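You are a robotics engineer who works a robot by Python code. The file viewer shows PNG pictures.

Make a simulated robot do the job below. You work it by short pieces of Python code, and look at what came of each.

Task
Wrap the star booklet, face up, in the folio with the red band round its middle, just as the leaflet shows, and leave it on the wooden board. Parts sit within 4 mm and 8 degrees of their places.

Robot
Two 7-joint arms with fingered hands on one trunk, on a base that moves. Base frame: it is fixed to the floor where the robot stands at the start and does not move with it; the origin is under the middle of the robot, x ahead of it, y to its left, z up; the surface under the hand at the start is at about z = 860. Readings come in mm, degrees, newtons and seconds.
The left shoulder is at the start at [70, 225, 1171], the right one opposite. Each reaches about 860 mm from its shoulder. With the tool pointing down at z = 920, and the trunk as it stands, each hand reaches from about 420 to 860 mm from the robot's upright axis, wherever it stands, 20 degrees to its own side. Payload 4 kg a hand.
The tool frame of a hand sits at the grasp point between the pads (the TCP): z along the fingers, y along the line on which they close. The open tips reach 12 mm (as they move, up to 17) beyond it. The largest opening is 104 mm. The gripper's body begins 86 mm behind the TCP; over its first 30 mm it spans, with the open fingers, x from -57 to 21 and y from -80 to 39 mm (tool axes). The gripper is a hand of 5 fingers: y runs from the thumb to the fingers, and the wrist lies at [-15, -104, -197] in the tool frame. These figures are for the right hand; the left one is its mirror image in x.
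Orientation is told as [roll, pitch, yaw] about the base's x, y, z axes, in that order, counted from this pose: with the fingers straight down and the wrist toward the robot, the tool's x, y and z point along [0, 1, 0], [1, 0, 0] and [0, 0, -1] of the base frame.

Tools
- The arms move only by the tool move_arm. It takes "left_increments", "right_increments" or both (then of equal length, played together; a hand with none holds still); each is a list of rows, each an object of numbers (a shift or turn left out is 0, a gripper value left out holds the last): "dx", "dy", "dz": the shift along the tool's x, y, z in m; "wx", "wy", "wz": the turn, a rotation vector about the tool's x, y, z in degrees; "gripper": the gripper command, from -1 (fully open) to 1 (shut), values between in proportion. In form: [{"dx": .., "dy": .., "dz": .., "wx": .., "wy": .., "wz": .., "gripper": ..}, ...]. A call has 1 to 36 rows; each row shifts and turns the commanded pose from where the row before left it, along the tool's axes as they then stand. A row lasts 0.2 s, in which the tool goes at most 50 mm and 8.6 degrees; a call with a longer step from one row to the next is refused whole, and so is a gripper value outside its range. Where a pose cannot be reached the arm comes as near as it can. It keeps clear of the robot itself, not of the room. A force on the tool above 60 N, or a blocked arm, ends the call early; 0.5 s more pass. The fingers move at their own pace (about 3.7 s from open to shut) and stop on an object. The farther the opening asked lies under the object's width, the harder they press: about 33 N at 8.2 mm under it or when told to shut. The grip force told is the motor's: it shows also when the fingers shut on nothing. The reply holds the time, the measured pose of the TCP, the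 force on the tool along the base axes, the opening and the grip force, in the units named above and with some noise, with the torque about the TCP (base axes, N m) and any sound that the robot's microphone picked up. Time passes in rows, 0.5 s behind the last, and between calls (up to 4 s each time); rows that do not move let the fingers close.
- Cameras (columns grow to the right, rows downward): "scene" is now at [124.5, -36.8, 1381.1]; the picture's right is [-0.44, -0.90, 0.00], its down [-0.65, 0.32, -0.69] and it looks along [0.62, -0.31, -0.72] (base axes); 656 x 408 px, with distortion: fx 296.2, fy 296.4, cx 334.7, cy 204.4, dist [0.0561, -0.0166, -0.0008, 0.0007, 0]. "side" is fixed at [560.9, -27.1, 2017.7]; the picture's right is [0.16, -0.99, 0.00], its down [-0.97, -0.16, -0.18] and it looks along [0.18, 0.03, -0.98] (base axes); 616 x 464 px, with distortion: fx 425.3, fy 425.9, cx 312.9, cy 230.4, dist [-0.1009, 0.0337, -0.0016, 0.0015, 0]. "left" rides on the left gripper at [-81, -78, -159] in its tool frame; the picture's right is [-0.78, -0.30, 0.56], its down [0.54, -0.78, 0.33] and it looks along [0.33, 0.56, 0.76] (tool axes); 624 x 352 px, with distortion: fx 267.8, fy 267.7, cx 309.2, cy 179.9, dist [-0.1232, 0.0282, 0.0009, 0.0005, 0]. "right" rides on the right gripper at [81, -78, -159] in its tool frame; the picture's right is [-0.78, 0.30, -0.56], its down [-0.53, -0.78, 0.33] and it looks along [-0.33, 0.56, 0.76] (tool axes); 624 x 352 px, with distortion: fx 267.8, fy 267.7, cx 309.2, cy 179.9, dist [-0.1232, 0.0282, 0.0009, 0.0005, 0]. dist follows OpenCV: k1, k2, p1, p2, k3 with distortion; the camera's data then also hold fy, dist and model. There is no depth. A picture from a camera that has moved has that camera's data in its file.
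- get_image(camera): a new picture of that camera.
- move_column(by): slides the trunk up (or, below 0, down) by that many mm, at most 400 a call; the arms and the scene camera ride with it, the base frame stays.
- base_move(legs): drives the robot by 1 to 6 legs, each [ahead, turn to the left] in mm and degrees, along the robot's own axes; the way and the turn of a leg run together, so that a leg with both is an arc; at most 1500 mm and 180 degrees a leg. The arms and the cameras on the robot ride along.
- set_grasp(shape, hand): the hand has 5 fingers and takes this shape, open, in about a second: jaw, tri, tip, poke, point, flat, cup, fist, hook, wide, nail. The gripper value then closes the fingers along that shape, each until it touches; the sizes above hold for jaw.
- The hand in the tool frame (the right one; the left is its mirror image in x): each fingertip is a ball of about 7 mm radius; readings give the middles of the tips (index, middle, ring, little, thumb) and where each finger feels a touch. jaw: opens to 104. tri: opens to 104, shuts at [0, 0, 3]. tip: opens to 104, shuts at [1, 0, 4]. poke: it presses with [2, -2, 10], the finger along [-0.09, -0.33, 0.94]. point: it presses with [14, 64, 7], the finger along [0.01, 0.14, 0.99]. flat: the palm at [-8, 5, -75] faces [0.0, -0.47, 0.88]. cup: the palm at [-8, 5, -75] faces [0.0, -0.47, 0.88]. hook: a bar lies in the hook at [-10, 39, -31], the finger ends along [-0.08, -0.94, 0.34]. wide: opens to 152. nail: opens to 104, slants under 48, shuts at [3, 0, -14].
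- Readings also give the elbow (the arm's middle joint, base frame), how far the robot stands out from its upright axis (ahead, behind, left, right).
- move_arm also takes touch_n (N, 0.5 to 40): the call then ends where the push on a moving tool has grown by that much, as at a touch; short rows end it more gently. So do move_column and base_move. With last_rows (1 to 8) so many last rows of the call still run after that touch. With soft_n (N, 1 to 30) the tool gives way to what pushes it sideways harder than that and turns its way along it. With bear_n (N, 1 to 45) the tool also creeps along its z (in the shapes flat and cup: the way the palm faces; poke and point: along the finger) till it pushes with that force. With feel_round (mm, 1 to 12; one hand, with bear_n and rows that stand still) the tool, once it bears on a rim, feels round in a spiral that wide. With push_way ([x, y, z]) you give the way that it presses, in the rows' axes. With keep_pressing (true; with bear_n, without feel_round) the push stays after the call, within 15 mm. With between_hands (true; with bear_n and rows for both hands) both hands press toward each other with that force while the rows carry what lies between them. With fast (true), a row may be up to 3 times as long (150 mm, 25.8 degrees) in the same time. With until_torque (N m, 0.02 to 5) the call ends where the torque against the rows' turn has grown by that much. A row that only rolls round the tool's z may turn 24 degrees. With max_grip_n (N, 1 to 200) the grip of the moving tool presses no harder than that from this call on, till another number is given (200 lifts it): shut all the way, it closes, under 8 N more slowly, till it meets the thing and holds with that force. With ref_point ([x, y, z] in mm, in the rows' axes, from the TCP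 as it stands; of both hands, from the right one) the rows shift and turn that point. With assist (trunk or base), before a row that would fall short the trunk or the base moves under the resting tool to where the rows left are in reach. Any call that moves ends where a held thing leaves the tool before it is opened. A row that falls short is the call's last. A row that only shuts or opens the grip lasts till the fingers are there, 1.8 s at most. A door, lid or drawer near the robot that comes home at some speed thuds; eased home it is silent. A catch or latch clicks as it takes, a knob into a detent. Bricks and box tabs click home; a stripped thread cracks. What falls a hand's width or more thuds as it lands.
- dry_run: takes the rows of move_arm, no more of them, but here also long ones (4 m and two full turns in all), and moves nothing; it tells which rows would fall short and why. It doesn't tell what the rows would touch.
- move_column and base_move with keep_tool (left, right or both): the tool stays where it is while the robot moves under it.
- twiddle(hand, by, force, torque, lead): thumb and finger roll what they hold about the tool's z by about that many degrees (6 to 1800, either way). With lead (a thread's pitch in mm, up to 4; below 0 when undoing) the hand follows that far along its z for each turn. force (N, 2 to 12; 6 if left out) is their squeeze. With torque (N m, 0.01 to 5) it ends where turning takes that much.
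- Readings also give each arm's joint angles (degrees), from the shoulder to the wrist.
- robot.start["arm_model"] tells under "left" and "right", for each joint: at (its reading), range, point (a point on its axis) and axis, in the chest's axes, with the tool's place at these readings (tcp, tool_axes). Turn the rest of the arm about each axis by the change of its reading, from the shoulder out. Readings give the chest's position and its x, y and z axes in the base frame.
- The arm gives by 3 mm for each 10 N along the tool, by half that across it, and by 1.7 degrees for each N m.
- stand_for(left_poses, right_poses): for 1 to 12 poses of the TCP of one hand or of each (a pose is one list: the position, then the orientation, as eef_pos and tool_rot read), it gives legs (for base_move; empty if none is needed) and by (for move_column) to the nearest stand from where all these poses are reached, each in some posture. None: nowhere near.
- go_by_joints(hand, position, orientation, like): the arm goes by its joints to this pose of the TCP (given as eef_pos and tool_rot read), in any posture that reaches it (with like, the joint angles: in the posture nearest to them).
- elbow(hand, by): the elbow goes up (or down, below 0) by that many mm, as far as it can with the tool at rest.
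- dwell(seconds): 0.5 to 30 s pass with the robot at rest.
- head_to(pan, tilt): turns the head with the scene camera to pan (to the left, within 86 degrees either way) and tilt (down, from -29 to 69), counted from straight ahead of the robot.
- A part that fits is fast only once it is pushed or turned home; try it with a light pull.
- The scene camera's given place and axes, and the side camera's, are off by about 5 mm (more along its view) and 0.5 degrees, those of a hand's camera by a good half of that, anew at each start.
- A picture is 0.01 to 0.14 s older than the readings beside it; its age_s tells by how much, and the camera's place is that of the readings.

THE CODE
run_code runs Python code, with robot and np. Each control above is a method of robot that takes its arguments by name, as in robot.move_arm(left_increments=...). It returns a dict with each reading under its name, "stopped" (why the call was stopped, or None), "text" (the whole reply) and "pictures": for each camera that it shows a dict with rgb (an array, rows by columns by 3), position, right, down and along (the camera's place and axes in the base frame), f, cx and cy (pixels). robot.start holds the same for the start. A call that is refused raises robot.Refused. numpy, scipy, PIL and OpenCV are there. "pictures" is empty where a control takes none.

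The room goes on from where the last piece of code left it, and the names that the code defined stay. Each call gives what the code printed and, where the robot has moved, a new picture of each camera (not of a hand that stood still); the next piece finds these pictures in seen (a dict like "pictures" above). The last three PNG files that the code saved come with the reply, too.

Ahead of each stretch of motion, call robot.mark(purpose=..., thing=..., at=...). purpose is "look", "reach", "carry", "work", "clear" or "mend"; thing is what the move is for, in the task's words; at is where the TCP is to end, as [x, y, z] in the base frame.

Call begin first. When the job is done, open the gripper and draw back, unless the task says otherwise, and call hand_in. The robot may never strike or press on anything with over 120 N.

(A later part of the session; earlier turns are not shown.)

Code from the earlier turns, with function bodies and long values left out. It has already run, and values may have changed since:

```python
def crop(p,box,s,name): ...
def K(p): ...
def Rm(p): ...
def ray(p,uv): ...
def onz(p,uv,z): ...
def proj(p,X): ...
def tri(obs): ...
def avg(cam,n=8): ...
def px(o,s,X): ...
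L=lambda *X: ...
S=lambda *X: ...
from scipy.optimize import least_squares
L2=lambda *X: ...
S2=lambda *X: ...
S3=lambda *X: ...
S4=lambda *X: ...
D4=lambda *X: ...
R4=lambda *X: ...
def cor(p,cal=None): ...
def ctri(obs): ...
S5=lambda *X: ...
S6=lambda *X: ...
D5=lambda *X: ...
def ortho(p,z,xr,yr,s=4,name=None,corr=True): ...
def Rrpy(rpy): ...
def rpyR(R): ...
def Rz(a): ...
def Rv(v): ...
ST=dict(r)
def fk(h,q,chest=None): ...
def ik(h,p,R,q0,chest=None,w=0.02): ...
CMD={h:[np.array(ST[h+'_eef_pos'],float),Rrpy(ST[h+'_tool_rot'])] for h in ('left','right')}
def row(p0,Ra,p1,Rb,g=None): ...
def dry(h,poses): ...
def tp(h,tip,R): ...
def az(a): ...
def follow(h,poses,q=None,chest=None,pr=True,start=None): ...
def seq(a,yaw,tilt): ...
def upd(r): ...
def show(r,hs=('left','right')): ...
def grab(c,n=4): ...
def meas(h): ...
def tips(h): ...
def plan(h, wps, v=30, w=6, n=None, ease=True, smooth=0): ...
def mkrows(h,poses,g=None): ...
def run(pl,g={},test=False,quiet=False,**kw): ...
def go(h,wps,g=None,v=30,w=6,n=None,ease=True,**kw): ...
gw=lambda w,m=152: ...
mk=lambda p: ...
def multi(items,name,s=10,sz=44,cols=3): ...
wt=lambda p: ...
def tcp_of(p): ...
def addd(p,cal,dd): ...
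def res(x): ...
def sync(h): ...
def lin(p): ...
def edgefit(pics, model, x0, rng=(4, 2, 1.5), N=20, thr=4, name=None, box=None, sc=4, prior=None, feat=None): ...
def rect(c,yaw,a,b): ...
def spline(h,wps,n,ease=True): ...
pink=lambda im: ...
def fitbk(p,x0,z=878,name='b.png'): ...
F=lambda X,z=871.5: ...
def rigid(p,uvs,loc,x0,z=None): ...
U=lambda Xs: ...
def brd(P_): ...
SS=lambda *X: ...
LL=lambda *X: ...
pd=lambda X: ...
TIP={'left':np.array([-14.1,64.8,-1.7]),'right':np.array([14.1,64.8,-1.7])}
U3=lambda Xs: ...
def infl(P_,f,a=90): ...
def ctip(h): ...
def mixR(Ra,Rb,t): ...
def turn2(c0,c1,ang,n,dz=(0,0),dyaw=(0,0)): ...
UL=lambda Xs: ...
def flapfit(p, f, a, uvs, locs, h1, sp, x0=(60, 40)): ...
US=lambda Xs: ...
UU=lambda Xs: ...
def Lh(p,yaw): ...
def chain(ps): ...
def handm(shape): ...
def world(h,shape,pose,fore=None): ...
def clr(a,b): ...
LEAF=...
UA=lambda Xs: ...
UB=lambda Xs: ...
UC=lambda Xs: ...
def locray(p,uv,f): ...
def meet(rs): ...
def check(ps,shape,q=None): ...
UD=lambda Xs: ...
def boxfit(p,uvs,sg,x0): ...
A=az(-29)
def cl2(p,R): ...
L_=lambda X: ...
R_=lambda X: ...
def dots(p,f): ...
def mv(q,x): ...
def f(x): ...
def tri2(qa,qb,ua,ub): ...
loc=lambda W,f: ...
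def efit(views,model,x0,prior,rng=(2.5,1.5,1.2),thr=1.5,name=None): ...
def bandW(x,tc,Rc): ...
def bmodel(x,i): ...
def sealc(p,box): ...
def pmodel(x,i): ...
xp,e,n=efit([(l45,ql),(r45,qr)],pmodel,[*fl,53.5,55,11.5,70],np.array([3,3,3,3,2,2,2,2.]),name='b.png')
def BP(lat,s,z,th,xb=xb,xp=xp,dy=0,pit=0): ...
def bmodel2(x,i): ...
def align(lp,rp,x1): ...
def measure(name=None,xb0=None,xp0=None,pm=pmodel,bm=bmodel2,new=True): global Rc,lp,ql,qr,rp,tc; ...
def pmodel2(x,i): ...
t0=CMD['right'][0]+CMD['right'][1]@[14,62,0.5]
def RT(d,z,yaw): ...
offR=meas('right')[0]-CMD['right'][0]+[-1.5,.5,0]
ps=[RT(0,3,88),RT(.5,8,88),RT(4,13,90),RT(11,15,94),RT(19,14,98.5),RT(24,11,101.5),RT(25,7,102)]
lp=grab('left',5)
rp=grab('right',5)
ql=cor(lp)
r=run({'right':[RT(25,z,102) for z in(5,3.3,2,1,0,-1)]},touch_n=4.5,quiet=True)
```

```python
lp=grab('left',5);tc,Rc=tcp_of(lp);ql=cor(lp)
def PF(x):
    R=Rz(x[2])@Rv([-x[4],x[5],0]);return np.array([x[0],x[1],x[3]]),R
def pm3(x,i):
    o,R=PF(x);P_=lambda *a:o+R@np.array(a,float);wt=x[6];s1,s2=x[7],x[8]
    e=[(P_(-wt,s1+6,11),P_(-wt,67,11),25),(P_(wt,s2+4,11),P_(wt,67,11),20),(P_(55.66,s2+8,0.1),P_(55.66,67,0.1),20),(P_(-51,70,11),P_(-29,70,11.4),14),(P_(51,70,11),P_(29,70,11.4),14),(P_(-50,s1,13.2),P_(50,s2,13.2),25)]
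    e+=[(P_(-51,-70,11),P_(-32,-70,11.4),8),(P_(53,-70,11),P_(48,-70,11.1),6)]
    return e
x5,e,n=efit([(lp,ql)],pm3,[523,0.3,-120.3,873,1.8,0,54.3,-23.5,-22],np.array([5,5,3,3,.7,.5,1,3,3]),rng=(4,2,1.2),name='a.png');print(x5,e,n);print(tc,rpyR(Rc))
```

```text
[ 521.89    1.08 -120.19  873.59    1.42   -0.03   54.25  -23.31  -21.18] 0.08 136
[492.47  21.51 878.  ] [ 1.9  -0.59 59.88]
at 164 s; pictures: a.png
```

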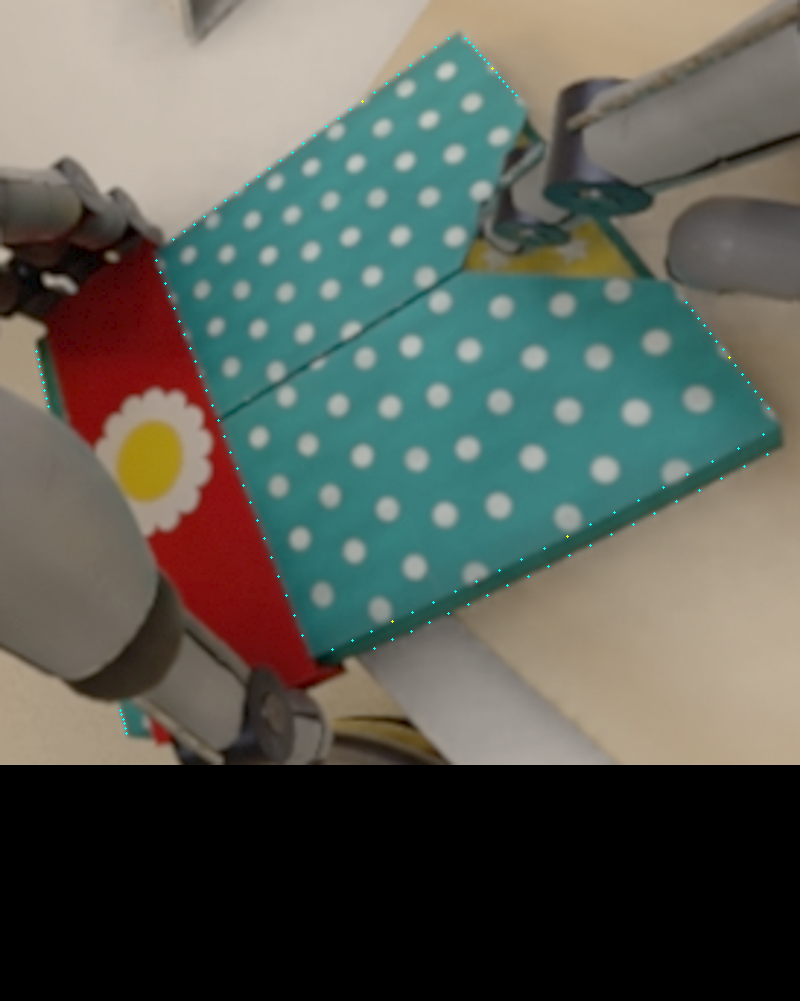

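```python
CMD['left']=[tc.copy(),Rc.copy()];A2=az(-30.2);e0=rpyR(Rc)
u=np.linspace(0,1,13)[1:];u=.4*u+.6*(3*u**2-2*u**3)
ps=[(tc+A2*42.3*k+[0,0,-.6*k],Rrpy(e0+np.array([1.1*k,0,-.9*min(1,k*2.5)]))) for k in u]
pr_,Rr_=CMD['right'];pr=[(pr_+[0,0,-min(1.8,.9*(i+1))],Rr_) for i in range(12)]
robot.mark(purpose='work',thing='red band to the middle of the folio',at=ps[-1][0].round().tolist())
if run({'left':ps,'right':pr},test=True):
    r=run({'left':ps,'right':pr},touch_n=9,quiet=True);show(r)
lp=grab('left',5);rp=grab('right',5);tc,Rc=tcp_of(lp);ql=cor(lp)
crop(lp,(190,90,470,352),4,'a.png');crop(rp,(160,20,400,220),5,'b.png')
```

```text
every row is in reach
left cmd [529.02   0.23 877.4 ] [ 3.   -0.59 58.98]
right cmd [596.9 -78.8 865. ] [ -1.7 -16.5 102.1]
stopped: None t 166.6
left_eef_pos: [530.2, 0.5, 877.9]
left_tool_rot: [2.9, -0.7, 58.8]
left_ft_force: [-1.0, 0.7, -1.7]
left_ft_torque: [-0.1, 0.0, 0.03]
left_grip_width: 115.9
left_grip_force: 9.0
left_fingertips: [[-5.8, 63.1, -0.6], [10.7, 62.2, 2.3], [27.5, 61.8, -0.5], [42.9, 57.0, -19.0], [-1.0, -65.0, -2.5]]
left_touch: [[-6.2, 57.3, -7.9], [11.9, 57.2, 2.3], [27.6, 56.8, -3.5], -, [-0.7, -59.2, -9.1]]
left_joint angles: [91.5, -1.5, -109.9, 79.6, 73.0, -101.3, 139.3]
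right_eef_pos: [598.5, -79.5, 865.8]
right_tool_rot: [-1.6, -16.6, 101.9]
right_ft_force: [1.5, -1.5, 4.9]
right_ft_torque: [0.26, 0.14, 0.0]
right_grip_width: 96.0
right_grip_force: 0.1
right_fingertips: [[14.5, 62.4, 0.1], [-10.3, -6.9, -56.2], [-22.8, -9.8, -63.4], [-37.4, -10.3, -66.8], [18.3, 30.1, -27.6]]
right_touch: [[13.3, 63.3, 4.2], -, -, -, -]
right_joint angles: [63.6, 24.1, -62.3, 54.2, 114.4, -77.4, -84.7]
left joints allow a turn about the tool's z of: [110.0, -60.0]
right joints allow a turn about the tool's z of: [90.0, -40.0]
chest position: [0.6, 0.4, 1172.9]
at 167 s; pictures: scene, right, left, side, a.png, b.png
```

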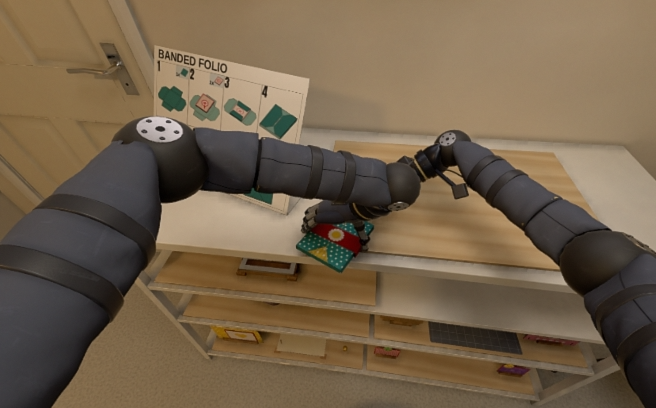

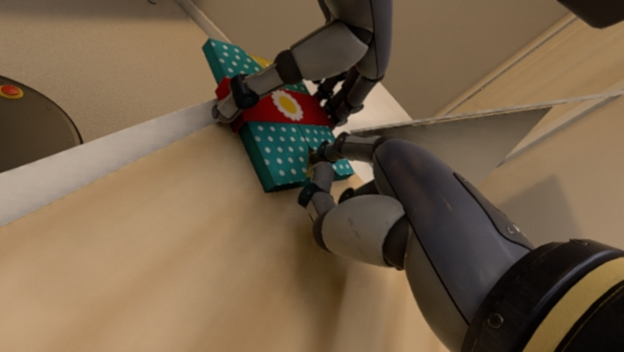

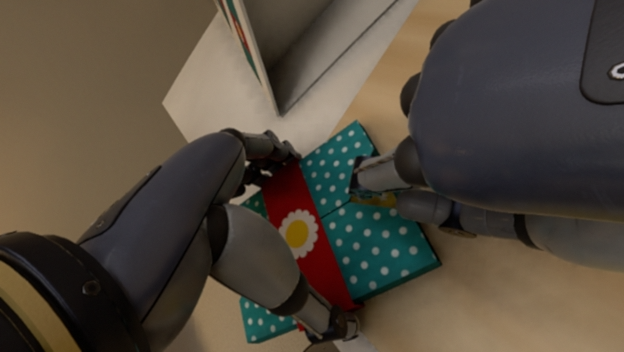

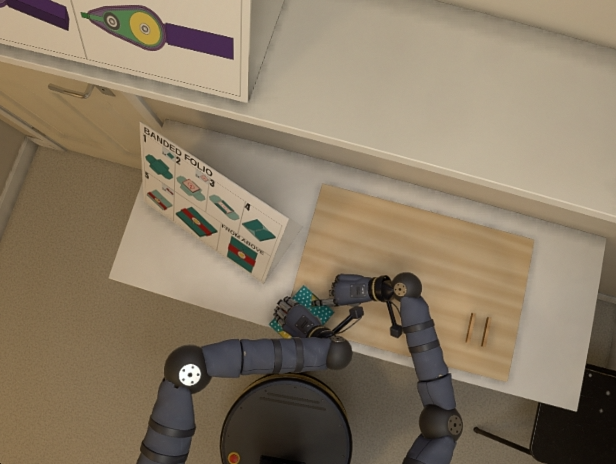

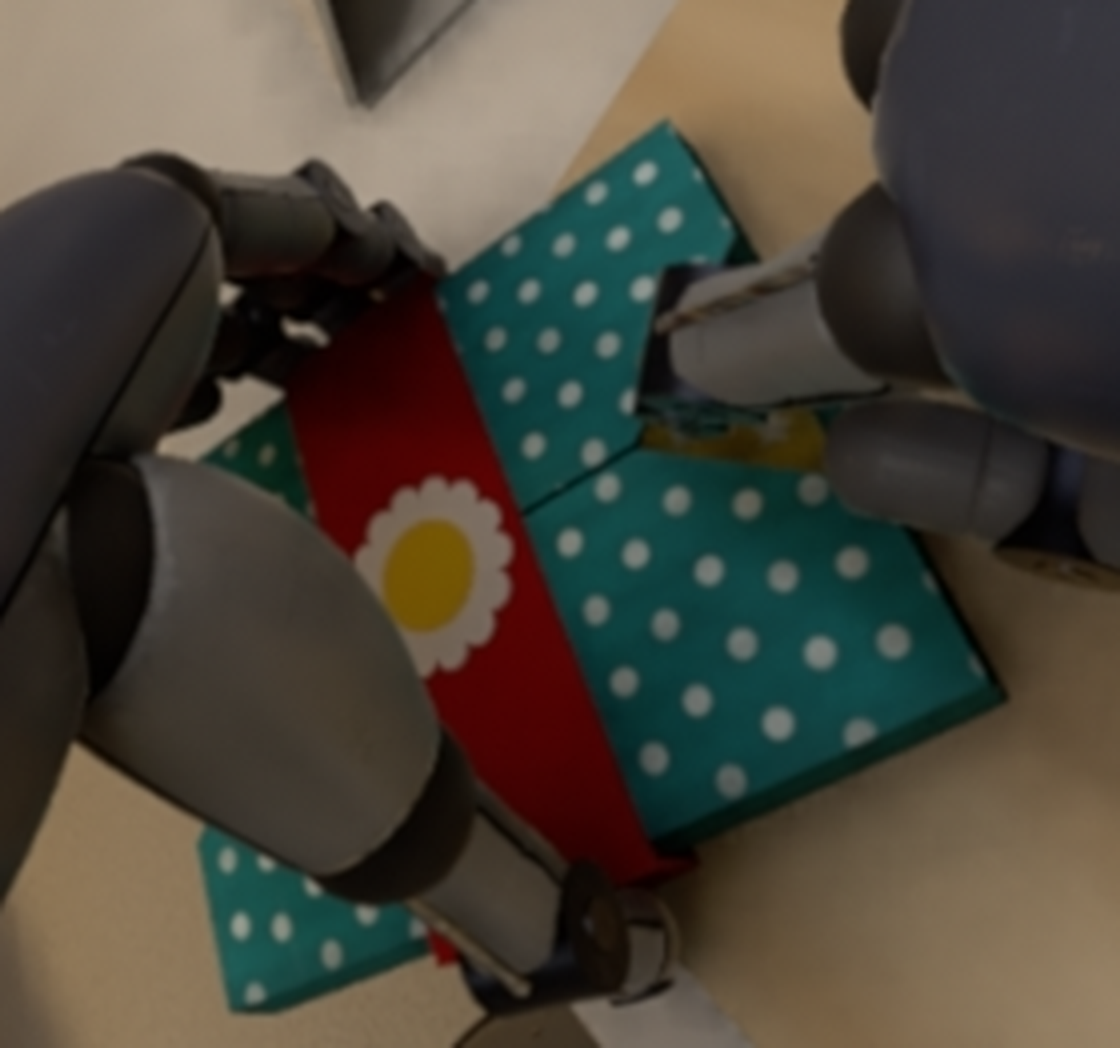

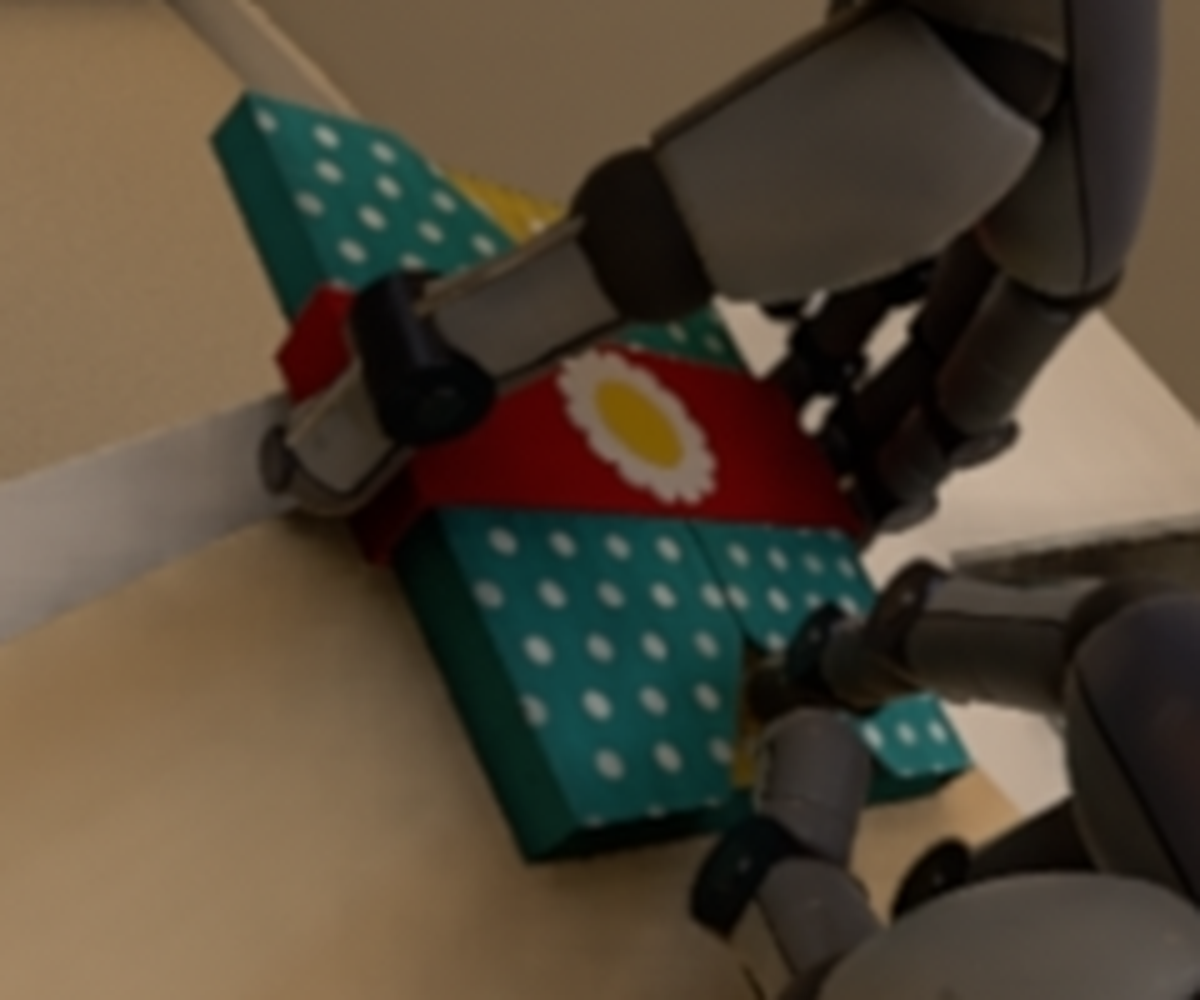

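```python
Q=lambda X:px((190,90),4,X)
pts=[((667,121),(-54.2,70,11)),((987,679),(54.2,70,11)),((229,1009),(54.2,-70,11)),((197,846),(24,-70,11.8)),((738,233),(-24,70,11.8)),((641,447),(0,40.3,12.6)),((1008,699),(55.6,70,0)),((272,1013),(55.6,-70,0))]
def fitP(q,pts,x0):
    def f(x):
        o,R=PF(x);return np.concatenate([(proj(q,o+np.array([p[1] for p in pts],float)@R.T)-np.array([p[0] for p in pts])).ravel(),(x[4:6]-np.array(x0[4:6]))*.5])
    s=least_squares(f,x0);return s.x,abs(s.fun).max()
def onP(q,uv,x,z):
    o,R=PF(x);c,d=ray(q,uv);c=(c-o)@R;d=d@R;return c+d*(z-c[2])/d[2]
x6,e=fitP(ql,[(Q(a),b) for a,b in pts],[523,0,-120,874,3,0]);print(x6,e)
for X,z in [((436,290),13),((651,846),13),((428,575),15),((437,965),14.2),((300,460),14.2)]:print(onP(ql,Q(X),x6,z))
Q=lambda X:px((160,20),5,X)
pts=[((247,91),(54.2,-70,11)),((209,139),(55.6,-70,0)),((391,131),(24,-70,11.8)),((579,827),(54.2,70,11)),((530,863),(55.6,70,0)),((970,762),(-54.2,70,11)),((897,781),(-24,70,11.8)),((746,636),(0,40.3,12.6))]
x7,e=fitP(cor(rp),[(Q(a),b) for a,b in pts],[523,0,-120,874,3,0]);print(x7,e)
for X,z in [((441,509),13),((840,533),13),((638,424),15),((328,285),14.2),((700,363),14.2)]:print(onP(cor(rp),Q(X),x7,z))
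```

```text
[ 524.34    2.82 -121.99  873.77    2.9    -0.02] 0.9364718180167415
[-51.65  15.71  13.  ]
[55.69 18.69 13.  ]
[ 1.66 -2.59 15.  ]
[ 59.72 -21.15  14.2 ]
[-35.25 -24.17  14.2 ]
[ 527.62    4.33 -121.76  873.31    2.68    0.14] 1.0273739680102096
[55.24 19.29 13.  ]
[-49.11  15.91  13.  ]
[ 2.19 -2.45 15.  ]
[ 58.67 -21.49  14.2 ]
[-29.92 -23.7   14.2 ]
at 167 s; pictures: none, as the robot has not moved
```

```python
p_,R_c=CMD['left'];d=Rz(-122)@[-.6,2.9,0]
robot.mark(purpose='work',thing='red band to the middle of the folio',at=(p_+d).round().tolist())
r=run({'left':[(p_+d*.5,R_c),(p_+d,R_c)]},quiet=True);show(r)
lp=grab('left',5);rp=grab('right',5);tc,Rc=tcp_of(lp);ql=cor(lp)
crop(lp,(190,90,470,352),4,'a.png');crop(rp,(160,20,400,220),5,'b.png')
```

```text
left cmd [531.8  -0.8 877.4] [ 3.   -0.59 58.98]
stopped: None t 167.5
left_eef_pos: [532.5, -0.2, 877.1]
left_tool_rot: [3.0, -0.8, 58.8]
left_ft_force: [-1.7, 0.8, -1.8]
left_ft_torque: [-0.06, 0.02, 0.05]
left_grip_width: 116.0
left_grip_force: 10.1
left_fingertips: [[-5.8, 63.1, -0.6], [10.7, 62.2, 2.3], [27.5, 61.8, -0.5], [42.9, 57.0, -19.0], [-1.0, -65.0, -2.5]]
left_touch: [[-6.8, 56.8, -7.3], [11.1, 56.4, 2.2], [27.7, 56.8, -4.1], -, [-1.1, -58.5, -8.7]]
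left_joint angles: [90.6, -1.4, -108.3, 78.8, 71.5, -102.6, 138.2]
right_eef_pos: [598.4, -79.9, 866.1]
right_tool_rot: [-1.6, -16.7, 101.9]
right_ft_force: [1.1, -2.3, 4.5]
right_ft_torque: [0.24, 0.15, -0.01]
right_grip_width: 0.0
right_grip_force: 0.0
right_fingertips: [[14.6, 63.1, 0.3], [-10.3, -6.9, -56.2], [-22.8, -9.8, -63.4], [-37.4, -10.3, -66.8], [18.3, 30.1, -27.6]]
right_touch: [[12.8, 62.3, 5.1], -, -, -, -]
right_joint angles: [63.8, 24.2, -62.2, 54.5, 114.5, -77.5, -84.4]
left joints allow a turn about the tool's z of: [110.0, -60.0]
chest position: [0.7, 0.1, 1170.2]
at 167 s; pictures: scene, right, left, side, a.png, b.png
```

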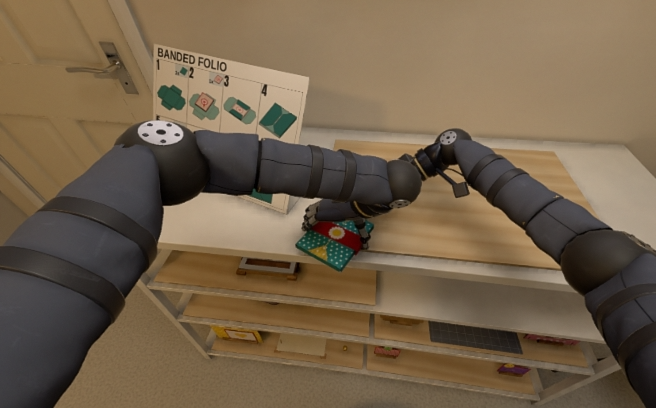

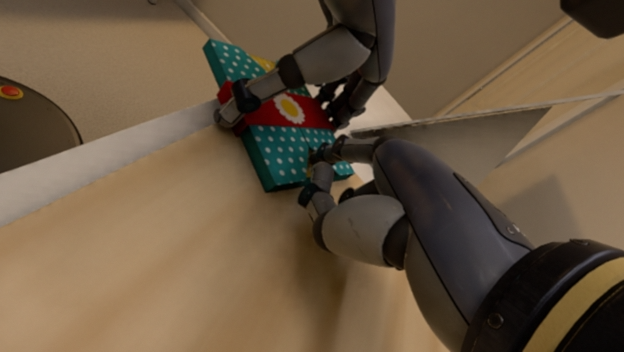

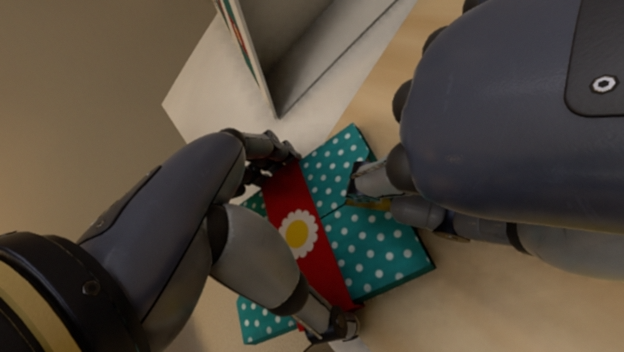

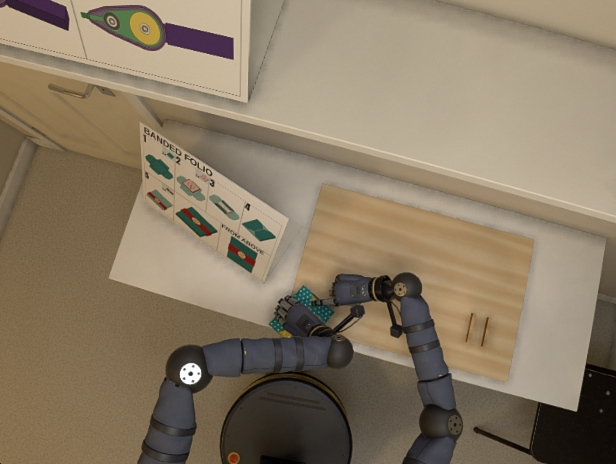

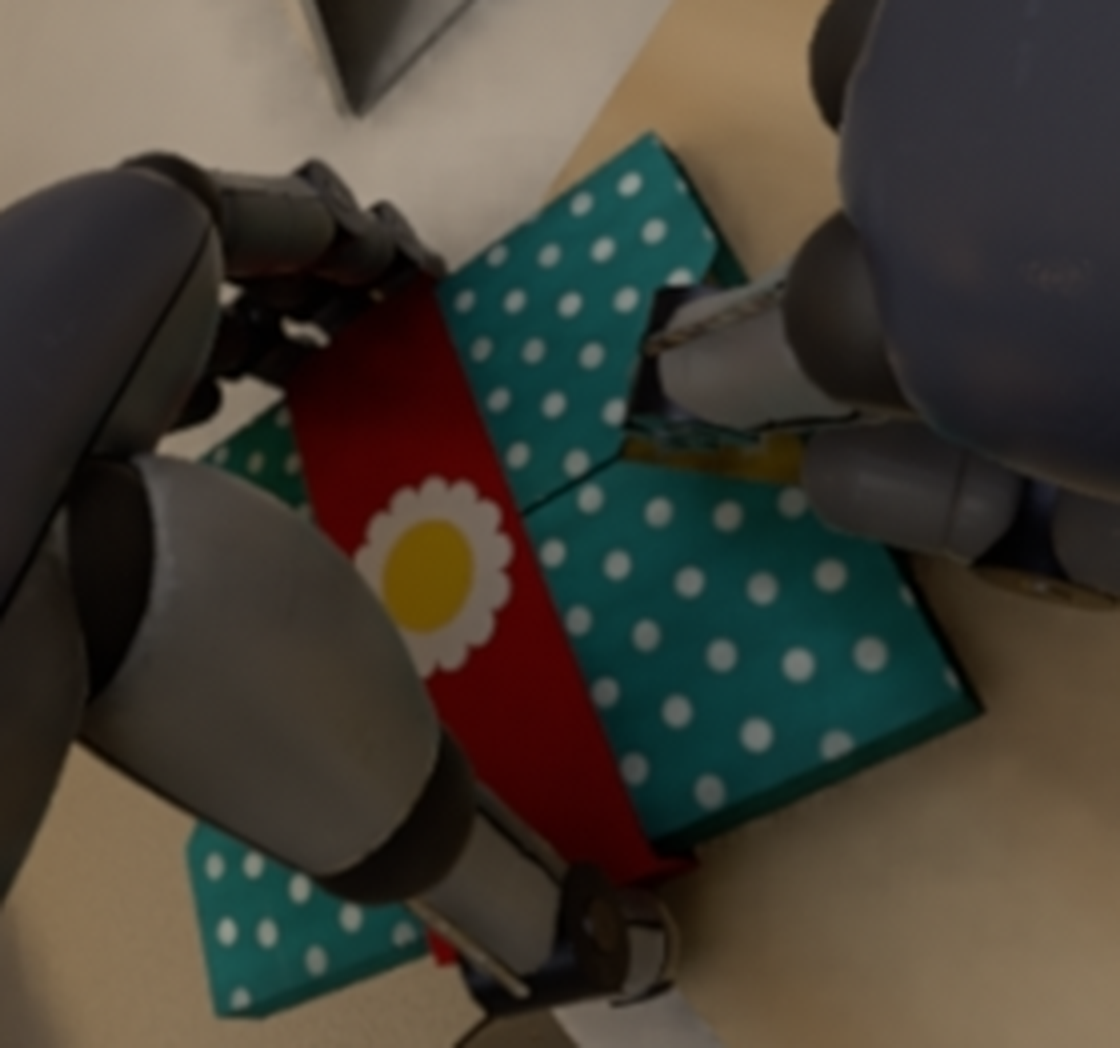

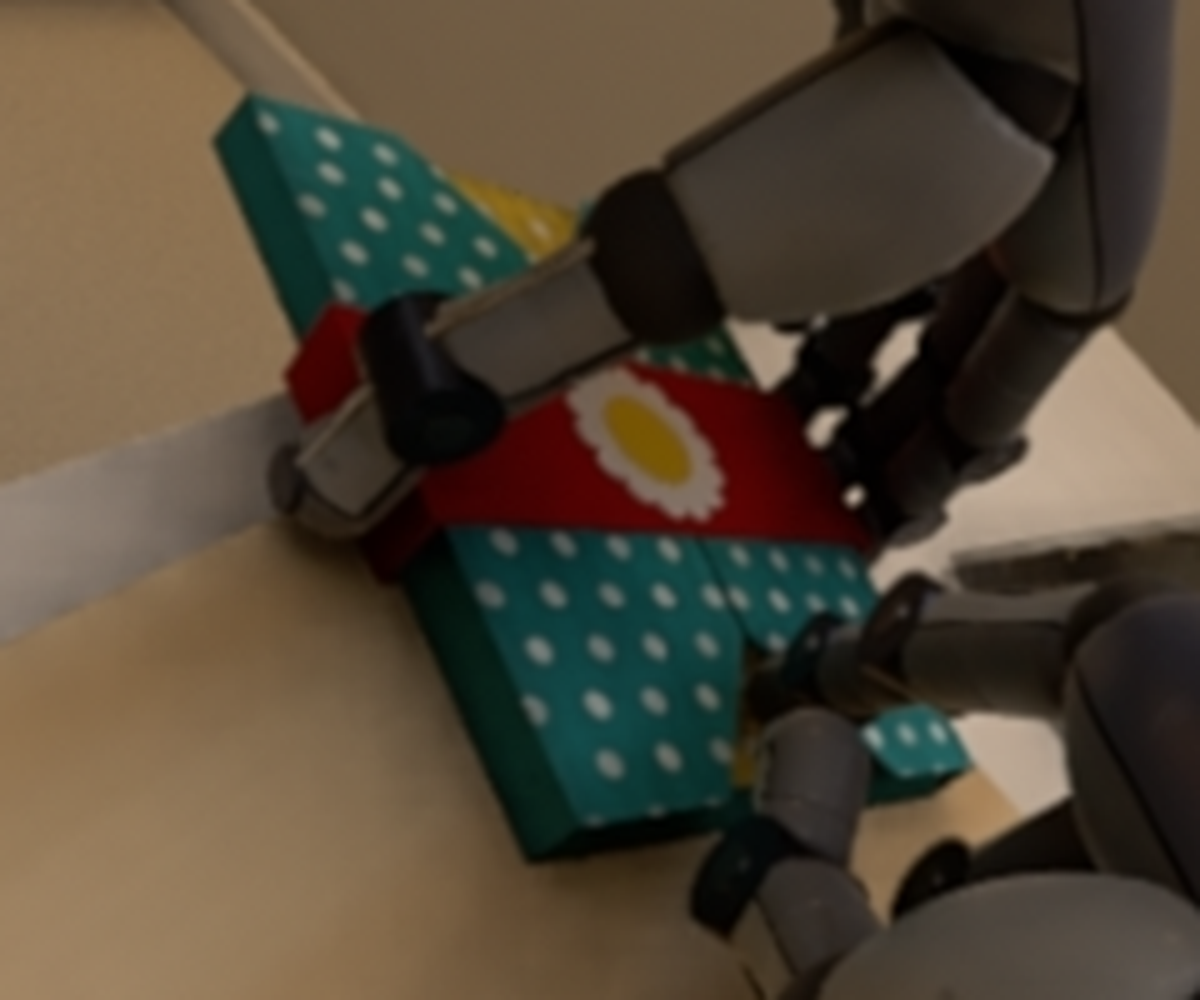

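```python
Q=lambda X:px((190,90),4,X)
pts=[((651,131),(-54.2,70,11)),((961,692),(54.2,70,11)),((215,1016),(54.2,-70,11)),((184,851),(24,-70,11.8)),((720,245),(-24,70,11.8)),((622,457),(0,40.3,12.6)),((986,711),(55.6,70,0)),((259,1019),(55.6,-70,0))]
x6,e=fitP(ql,[(Q(a),b) for a,b in pts],[523,0,-120,874,3,0]);print(x6,e,onP(ql,Q((428,575)),x6,15))
CMD['left']=[tc.copy(),Rc.copy()]
Rf=Rrpy([0,-.8,45]);ctr=np.array([602,-72,0]);pf=ctr-Rf@[7,-2.5,0];pf[2]=882
pl_=spline('left',[(tc+[1,-1,10],Rrpy([1,-.8,58.5])),((570,-38,895),Rrpy([0,-.8,52])),(pf+[-1,1,7],Rf),(pf,Rf)],14)
pl_=[(tc,Rc)]*4+pl_
pr0,Rr0=CMD['right']
pr=spline('right',[(pr0+[1,-2,14],Rr0),((612,-150,915),Rrpy([-1,-12,96])),((580,-340,965),Rrpy([0,-4,70]))],16);pr+=[pr[-1]]*2
for (a,b),(c,d_) in zip(pl_,pr):
    print(a.round(),c.round(),clr(world('left',64,(a,b)),world('right','point',(c,d_)))[0],clr(world('left',64,(a,b)),LEAF)[0],round((c+d_@[14,62,7.5])[2]-a[2]))
run({'left':pl_,'right':pr},test=True)
print([brd(ctr+Rz(-136)@[sx*58,sy*70,0]) for sx in(-1,1) for sy in(-1,1)])
```

```text
[ 523.73    2.09 -121.96  873.73    2.63   -0.05] 0.5827175670703468 [ 1.71  1.05 15.  ]
[531.  -0. 877.] [598. -80. 876.] 22 66 9
[531.  -0. 877.] [599. -84. 885.] 15 66 18
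[531.  -0. 877.] [603. -96. 895.] 9 66 27
[531.  -0. 877.] [ 607. -115.  903.] 8 66 34
[531.  -1. 881.] [ 611. -139.  911.] 16 66 36
[531.  -1. 886.] [ 612. -161.  919.] 23 67 37
[534.  -3. 889.] [ 612. -183.  927.] 29 67 41
[539.  -8. 891.] [ 611. -205.  934.] 35 69 46
[548. -17. 893.] [ 609. -227.  942.] 39 72 50
[558. -26. 894.] [ 606. -249.  948.] 43 73 54
[568. -36. 895.] [ 602. -270.  953.] 47 76 58
[577. -45. 895.] [ 598. -289.  958.] 52 77 61
[587. -54. 894.] [ 593. -306.  961.] 56 80 65
[595. -62. 893.] [ 588. -321.  963.] 60 85 67
[602. -69. 892.] [ 583. -332.  964.] 64 89 70
[606. -73. 890.] [ 580. -340.  965.] 67 92 72
[608. -75. 888.] [ 580. -340.  965.] 64 93 74
[609. -75. 882.] [ 580. -340.  965.] 61 94 80
every row is in reach
[array([ 91.6, -20. ]), array([ 198.7, -110.2]), array([  16.9, -108.8]), array([ 124., -199.])]
at 167 s; pictures: scene, side
```

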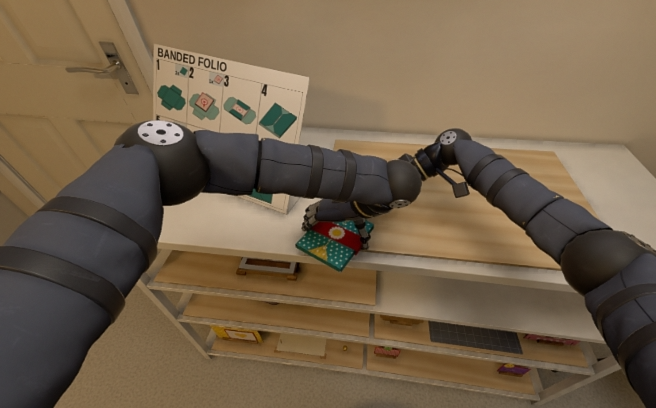

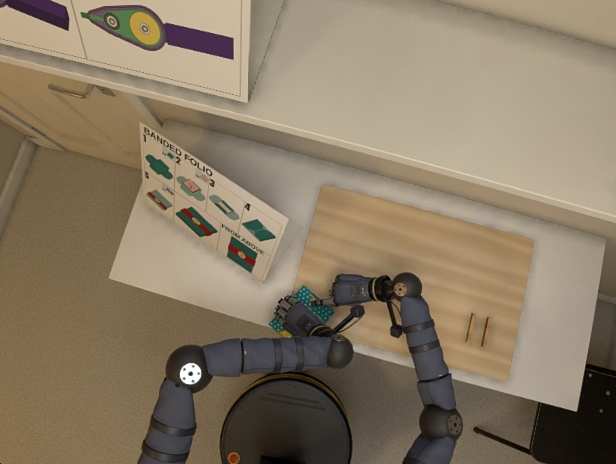

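```python
ctr=np.array([612,-78,0]);pf=ctr-Rf@[7,-2.5,0];pf[2]=882
pl_=[(tc,Rc)]*4+spline('left',[(tc+[1,-1,10],Rrpy([1,-.8,58.5])),((574,-41,895),Rrpy([0,-.8,52])),(pf+[-2,2,7],Rf),(pf,Rf)],14)
pr=spline('right',[(pr0+[1.5,-.5,10],Rr0),((620,-100,888),Rrpy([-2,-16,102])),((622,-190,915),Rrpy([-1,-12,94])),((585,-345,960),Rrpy([0,-4,70]))],17);pr+=[pr[-1]]
cs=[clr(world('left',64,a),world('right','point',b))[0] for a,b in zip(pl_,pr)];print(cs,[round((c+d_@[14,62,7.5])[2]-a[2]) for (a,b),(c,d_) in zip(pl_,pr)])
if min(cs)>=17 and run({'left':pl_,'right':pr},test=True):
    robot.mark(purpose='carry',thing='banded folio onto the wooden board',at=(pf-[0,0,5]).round().tolist())
    r=run({'left':pl_,'right':pr})
    lp=grab('left',5);rp=grab('right',5);tc,Rc=tcp_of(lp);ql=cor(lp);print(tc,rpyR(Rc))
    crop(lp,(190,90,470,352),4,'a.png')
```

```text
[23, 22, 26, 25, 30, 38, 44, 48, 51, 52, 53, 55, 58, 60, 63, 66, 68, 64] [8, 14, 20, 26, 27, 26, 29, 32, 36, 40, 44, 49, 53, 57, 62, 65, 69, 75]
every row is in reach
stopped: None t 171.6
left_eef_pos: [621.4, -81.6, 883.0]
left_tool_rot: [-0.1, -0.9, 45.3]
left_ft_force: [-0.6, -0.1, 0.1]
left_ft_torque: [0.0, 0.0, 0.02]
left_grip_width: 115.2
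left_grip_force: 9.3
left_fingertips: [[-5.8, 63.7, 0.0], [10.7, 62.2, 2.3], [27.5, 61.8, -0.5], [42.9, 57.0, -19.0], [0.9, -64.5, -2.2]]
left_touch: [[-7.2, 56.9, -7.1], [11.1, 56.5, 1.3], [28.2, 55.7, -4.2], -, [0.4, -59.4, -9.0]]
left_joint angles: [80.5, -15.2, -94.1, 47.5, 48.5, -95.2, 109.3]
right_eef_pos: [586.2, -344.9, 960.3]
right_tool_rot: [-0.5, -3.5, 70.0]
right_ft_force: [-0.1, -0.2, 0.0]
right_ft_torque: [0.0, 0.0, 0.03]
right_grip_width: 0.0
right_grip_force: 0.0
right_fingertips: [[14.6, 62.1, 0.1], [-10.3, -6.9, -56.2], [-22.8, -9.8, -63.4], [-37.4, -10.3, -66.8], [18.3, 30.1, -27.6]]
right_joint angles: [68.7, 57.6, -59.2, 72.1, 110.2, -77.2, -61.3]
left joints allow a turn about the tool's z of: [150.0, -10.0]
right joints allow a turn about the tool's z of: [230.0, -100.0]
chest position: [0.2, -0.7, 1171.5]
left cmd [618.72 -81.18 882.  ] [-0.  -0.8 45. ]
right cmd [ 585. -345.  960.] [ 0. -4. 70.]
[619.61 -80.81 880.42] [-0.16 -0.8  45.35]
at 172 s; pictures: scene, right, left, side, a.png
```

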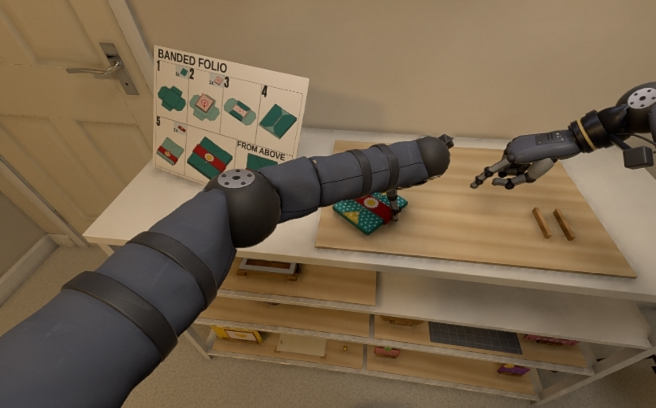

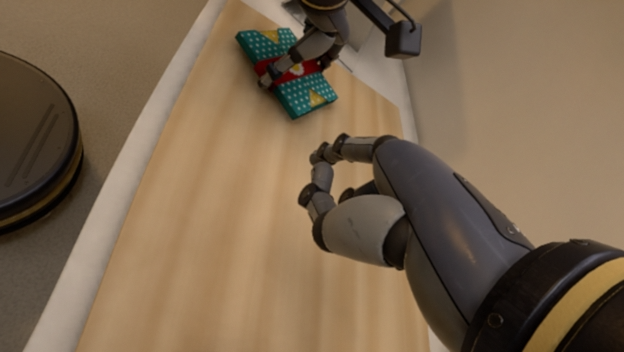

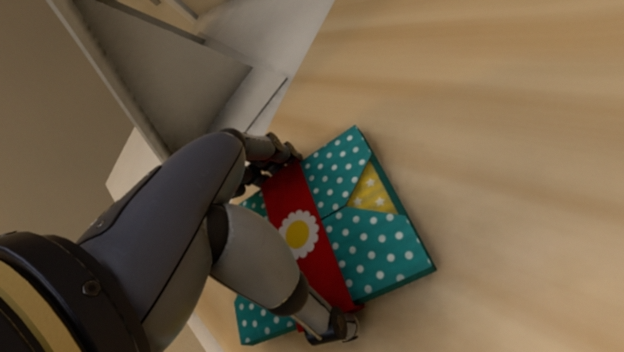

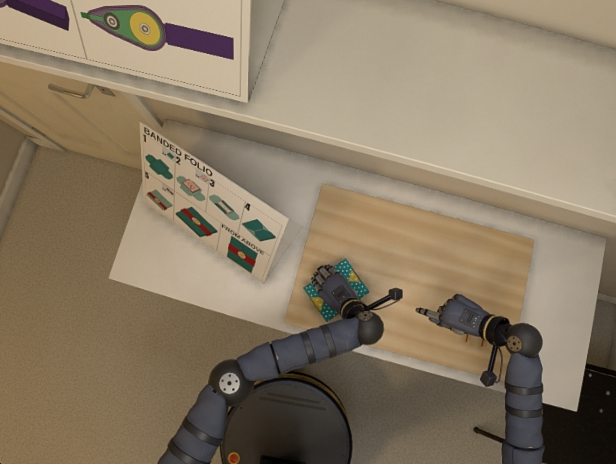

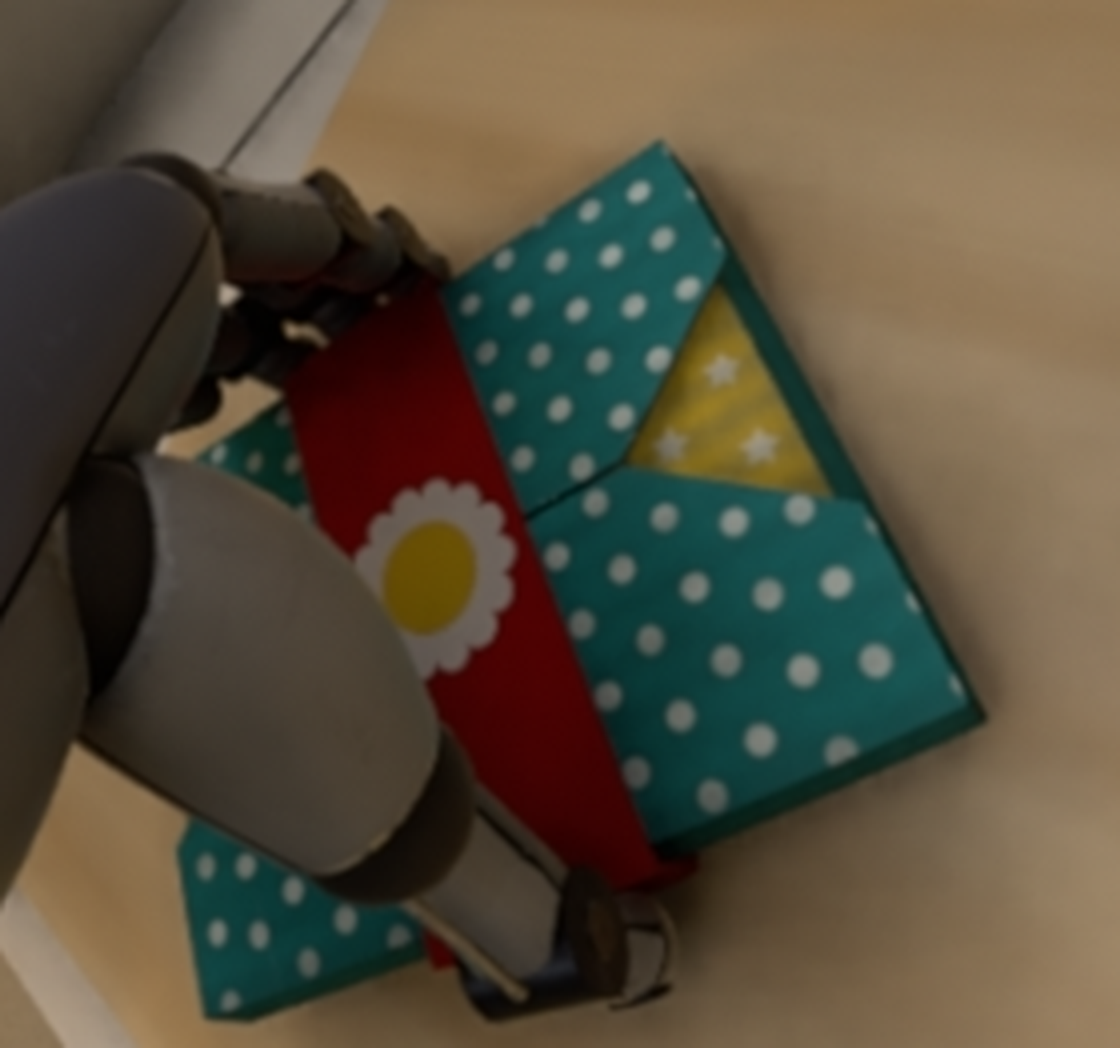

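```python
p_,R_c=CMD['left']
r=run({'left':[(p_-[0,0,d],R_c) for d in(1.8,3.3,4.5,5.5,6.5,7.5)]},touch_n=4)
print('tips z',tips('left')[:,2])
if ST['left_eef_pos'][2]<880:
    robot.mark(purpose='clear',thing='banded folio',at=[470,130,1010])
    r=run({'left':[tuple(CMD['left'])]*2},{'left':gw(138)})
    lp=grab('left',5);crop(lp,(190,90,470,352),4,'a.png')
```

```text
stopped: stopped in row 6 (left hand): the force on the tool changed by as much as was asked; the commanded pose now lies on the row's line, as far along as the tool got t 173.4
left_eef_pos: [622.4, -81.2, 879.4]
left_tool_rot: [-0.2, -1.2, 45.3]
left_ft_force: [-0.1, 0.1, 0.4]
left_ft_torque: [0.07, -0.05, 0.01]
left_grip_width: 114.2
left_grip_force: 10.1
left_fingertips: [[-5.8, 63.7, 0.0], [10.7, 62.2, 2.3], [26.9, 61.7, -1.4], [42.9, 57.0, -19.0], [1.2, -64.5, -1.6]]
left_touch: [[-6.1, 57.3, -7.9], [10.0, 59.8, 5.5], [26.6, 56.8, -3.5], -, [0.2, -58.3, -8.0]]
left_joint angles: [80.0, -15.6, -94.4, 46.5, 48.1, -94.7, 109.3]
left joints allow a turn about the tool's z of: [150.0, -10.0]
chest position: [-0.1, -0.5, 1171.5]
stopped in row 6 (left hand): the force on the tool changed by as much as was asked; the commanded pose now lies on the row's line, as far along as the tool got
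left cmd [622.4 -81.2 879.4] [-0.2 -1.2 45.3]
tips z [880.75 878.37 882.   899.44 879.64]
stopped: None t 174.8
left_eef_pos: [622.6, -81.2, 879.0]
left_tool_rot: [-0.2, -0.9, 45.3]
left_ft_force: [-1.1, 0.1, 0.1]
left_mean force: [0.21, -0.08, 0.24]
left_ft_torque: [0.0, 0.01, 0.01]
left_grip_width: 137.7
left_grip_force: 0.1
left_fingertips: [[-6.3, 76.0, -7.9], [10.5, 76.0, -7.0], [26.9, 77.0, -11.4], [43.9, 69.7, -28.3], [0.8, -77.1, -9.6]]
left_joint angles: [80.0, -15.5, -94.3, 46.6, 48.1, -94.6, 109.2]
left joints allow a turn about the tool's z of: [150.0, -10.0]
chest position: [0.1, -0.6, 1171.5]
left cmd [622.4 -81.2 879.4] [-0.2 -1.2 45.3]
at 175 s; pictures: scene, left, side, a.png
```

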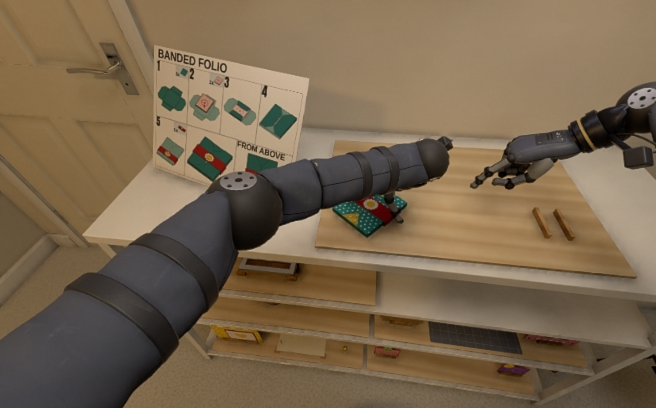

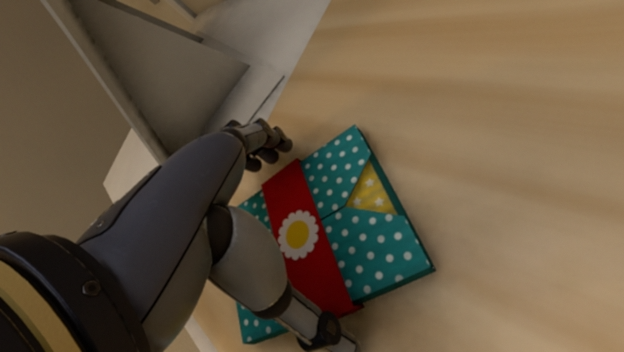

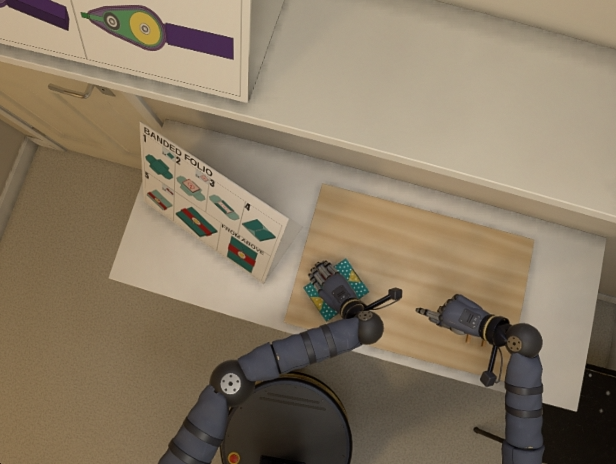

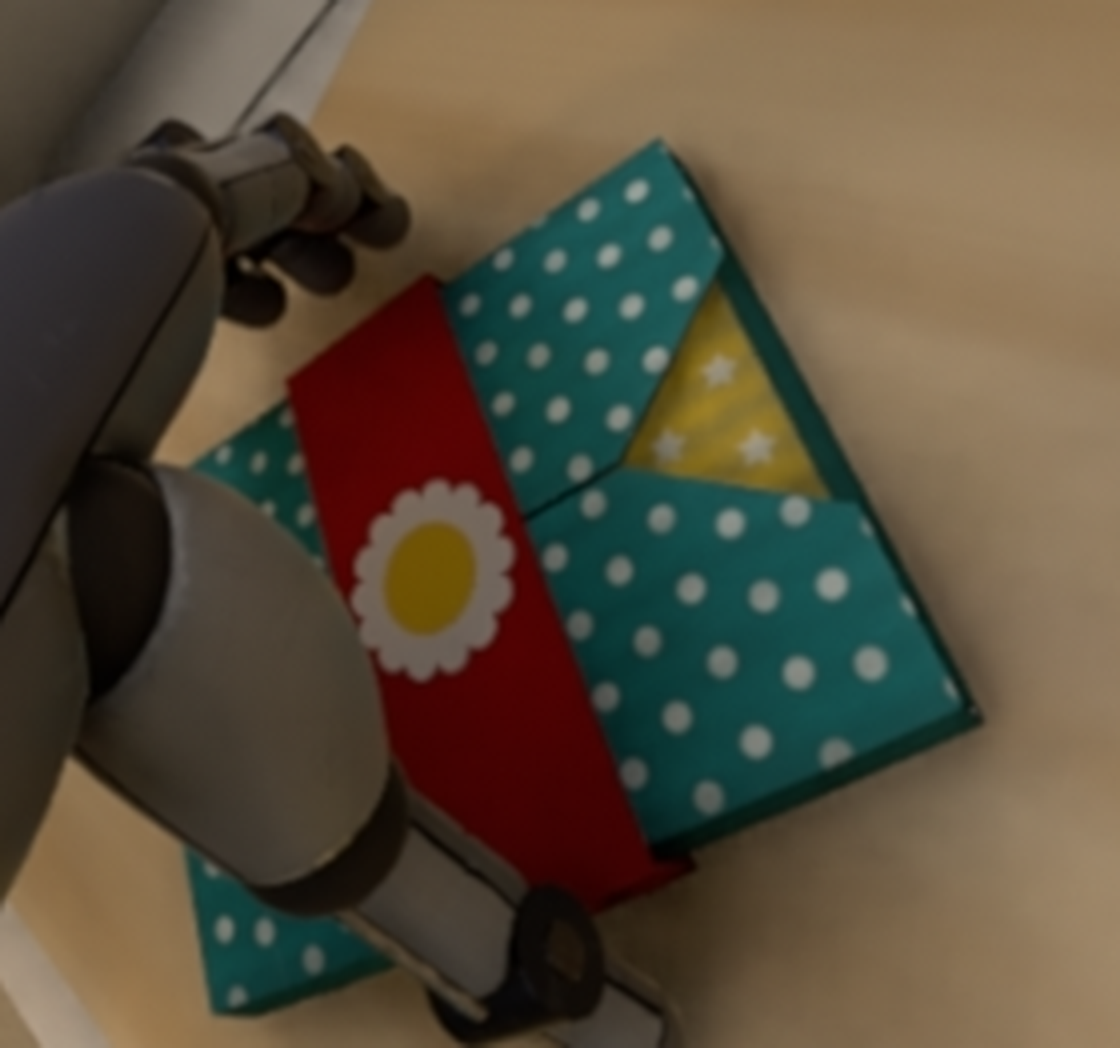

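```python
ql=cor(lp);Q=lambda X:px((190,90),4,X)
pts=[((658,137),(-54.2,70,11)),((962,703),(54.2,70,11)),((213,1013),(54.2,-70,11)),((724,253),(-24,70,11.8)),((623,463),(0,40.3,12.6)),((984,719),(55.6,70,0)),((254,1016),(55.6,-70,0))]
x6,e=fitP(ql,[(Q(a),b) for a,b in pts],[612,-78,-136,872,0,0]);c_=onP(ql,Q((430,578)),x6,15);print(x6,e,c_)
p_,R_c=CMD['left']
ps=spline('left',[(p_+[-1,0,28],R_c),((560,-55,960),Rrpy([0,0,36])),((460,40,1005),Rrpy([0,0,16])),((440,130,1010),Rrpy([0,0,8]))],14)
print([clr(world('left',78,a),LEAF)[0] for a in ps])
if abs(c_[1])<2.5 and run({'left':ps},test=True):
    robot.mark(purpose='clear',thing='banded folio',at=[440,130,1010])
    r=run({'left':ps},{'left':-1})
    sc=grab('scene',6);sd=grab('side',6);rp=grab('right',5);lp=grab('left',5)
    crop(sc,(300,165,440,260),9,'a.png');crop(sd,(200,215,400,345),6,'b.png');crop(rp,(220,10,360,130),8,'c.png')
```

```text
[ 613.78  -76.69 -136.1   871.94    0.09    0.13] 0.5936601235114267 [ 1.93  1.04 15.  ]
[84, 82, 79, 78, 81, 87, 95, 106, 115, 120, 123, 127, 131, 135]
every row is in reach
stopped: None t 178.1
left_eef_pos: [439.6, 132.1, 1009.6]
left_tool_rot: [0.0, 0.4, 7.9]
left_ft_force: [0.3, 0.4, -0.1]
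left_ft_torque: [-0.01, 0.0, 0.0]
left_grip_width: 151.3
left_grip_force: 0.1
left_fingertips: [[-5.8, 82.2, -14.2], [10.3, 82.1, -13.3], [28.0, 84.3, -17.7], [45.6, 75.9, -36.0], [-0.3, -83.2, -15.4]]
left_joint angles: [101.8, 44.7, -94.5, 134.9, 62.4, -91.8, 98.0]
left joints allow a turn about the tool's z of: [250.0, -80.0]
chest position: [-0.0, -0.3, 1171.3]
left cmd [ 440.  130. 1010.] [0. 0. 8.]
at 178 s; pictures: scene, left, side, a.png, b.png, c.png
```

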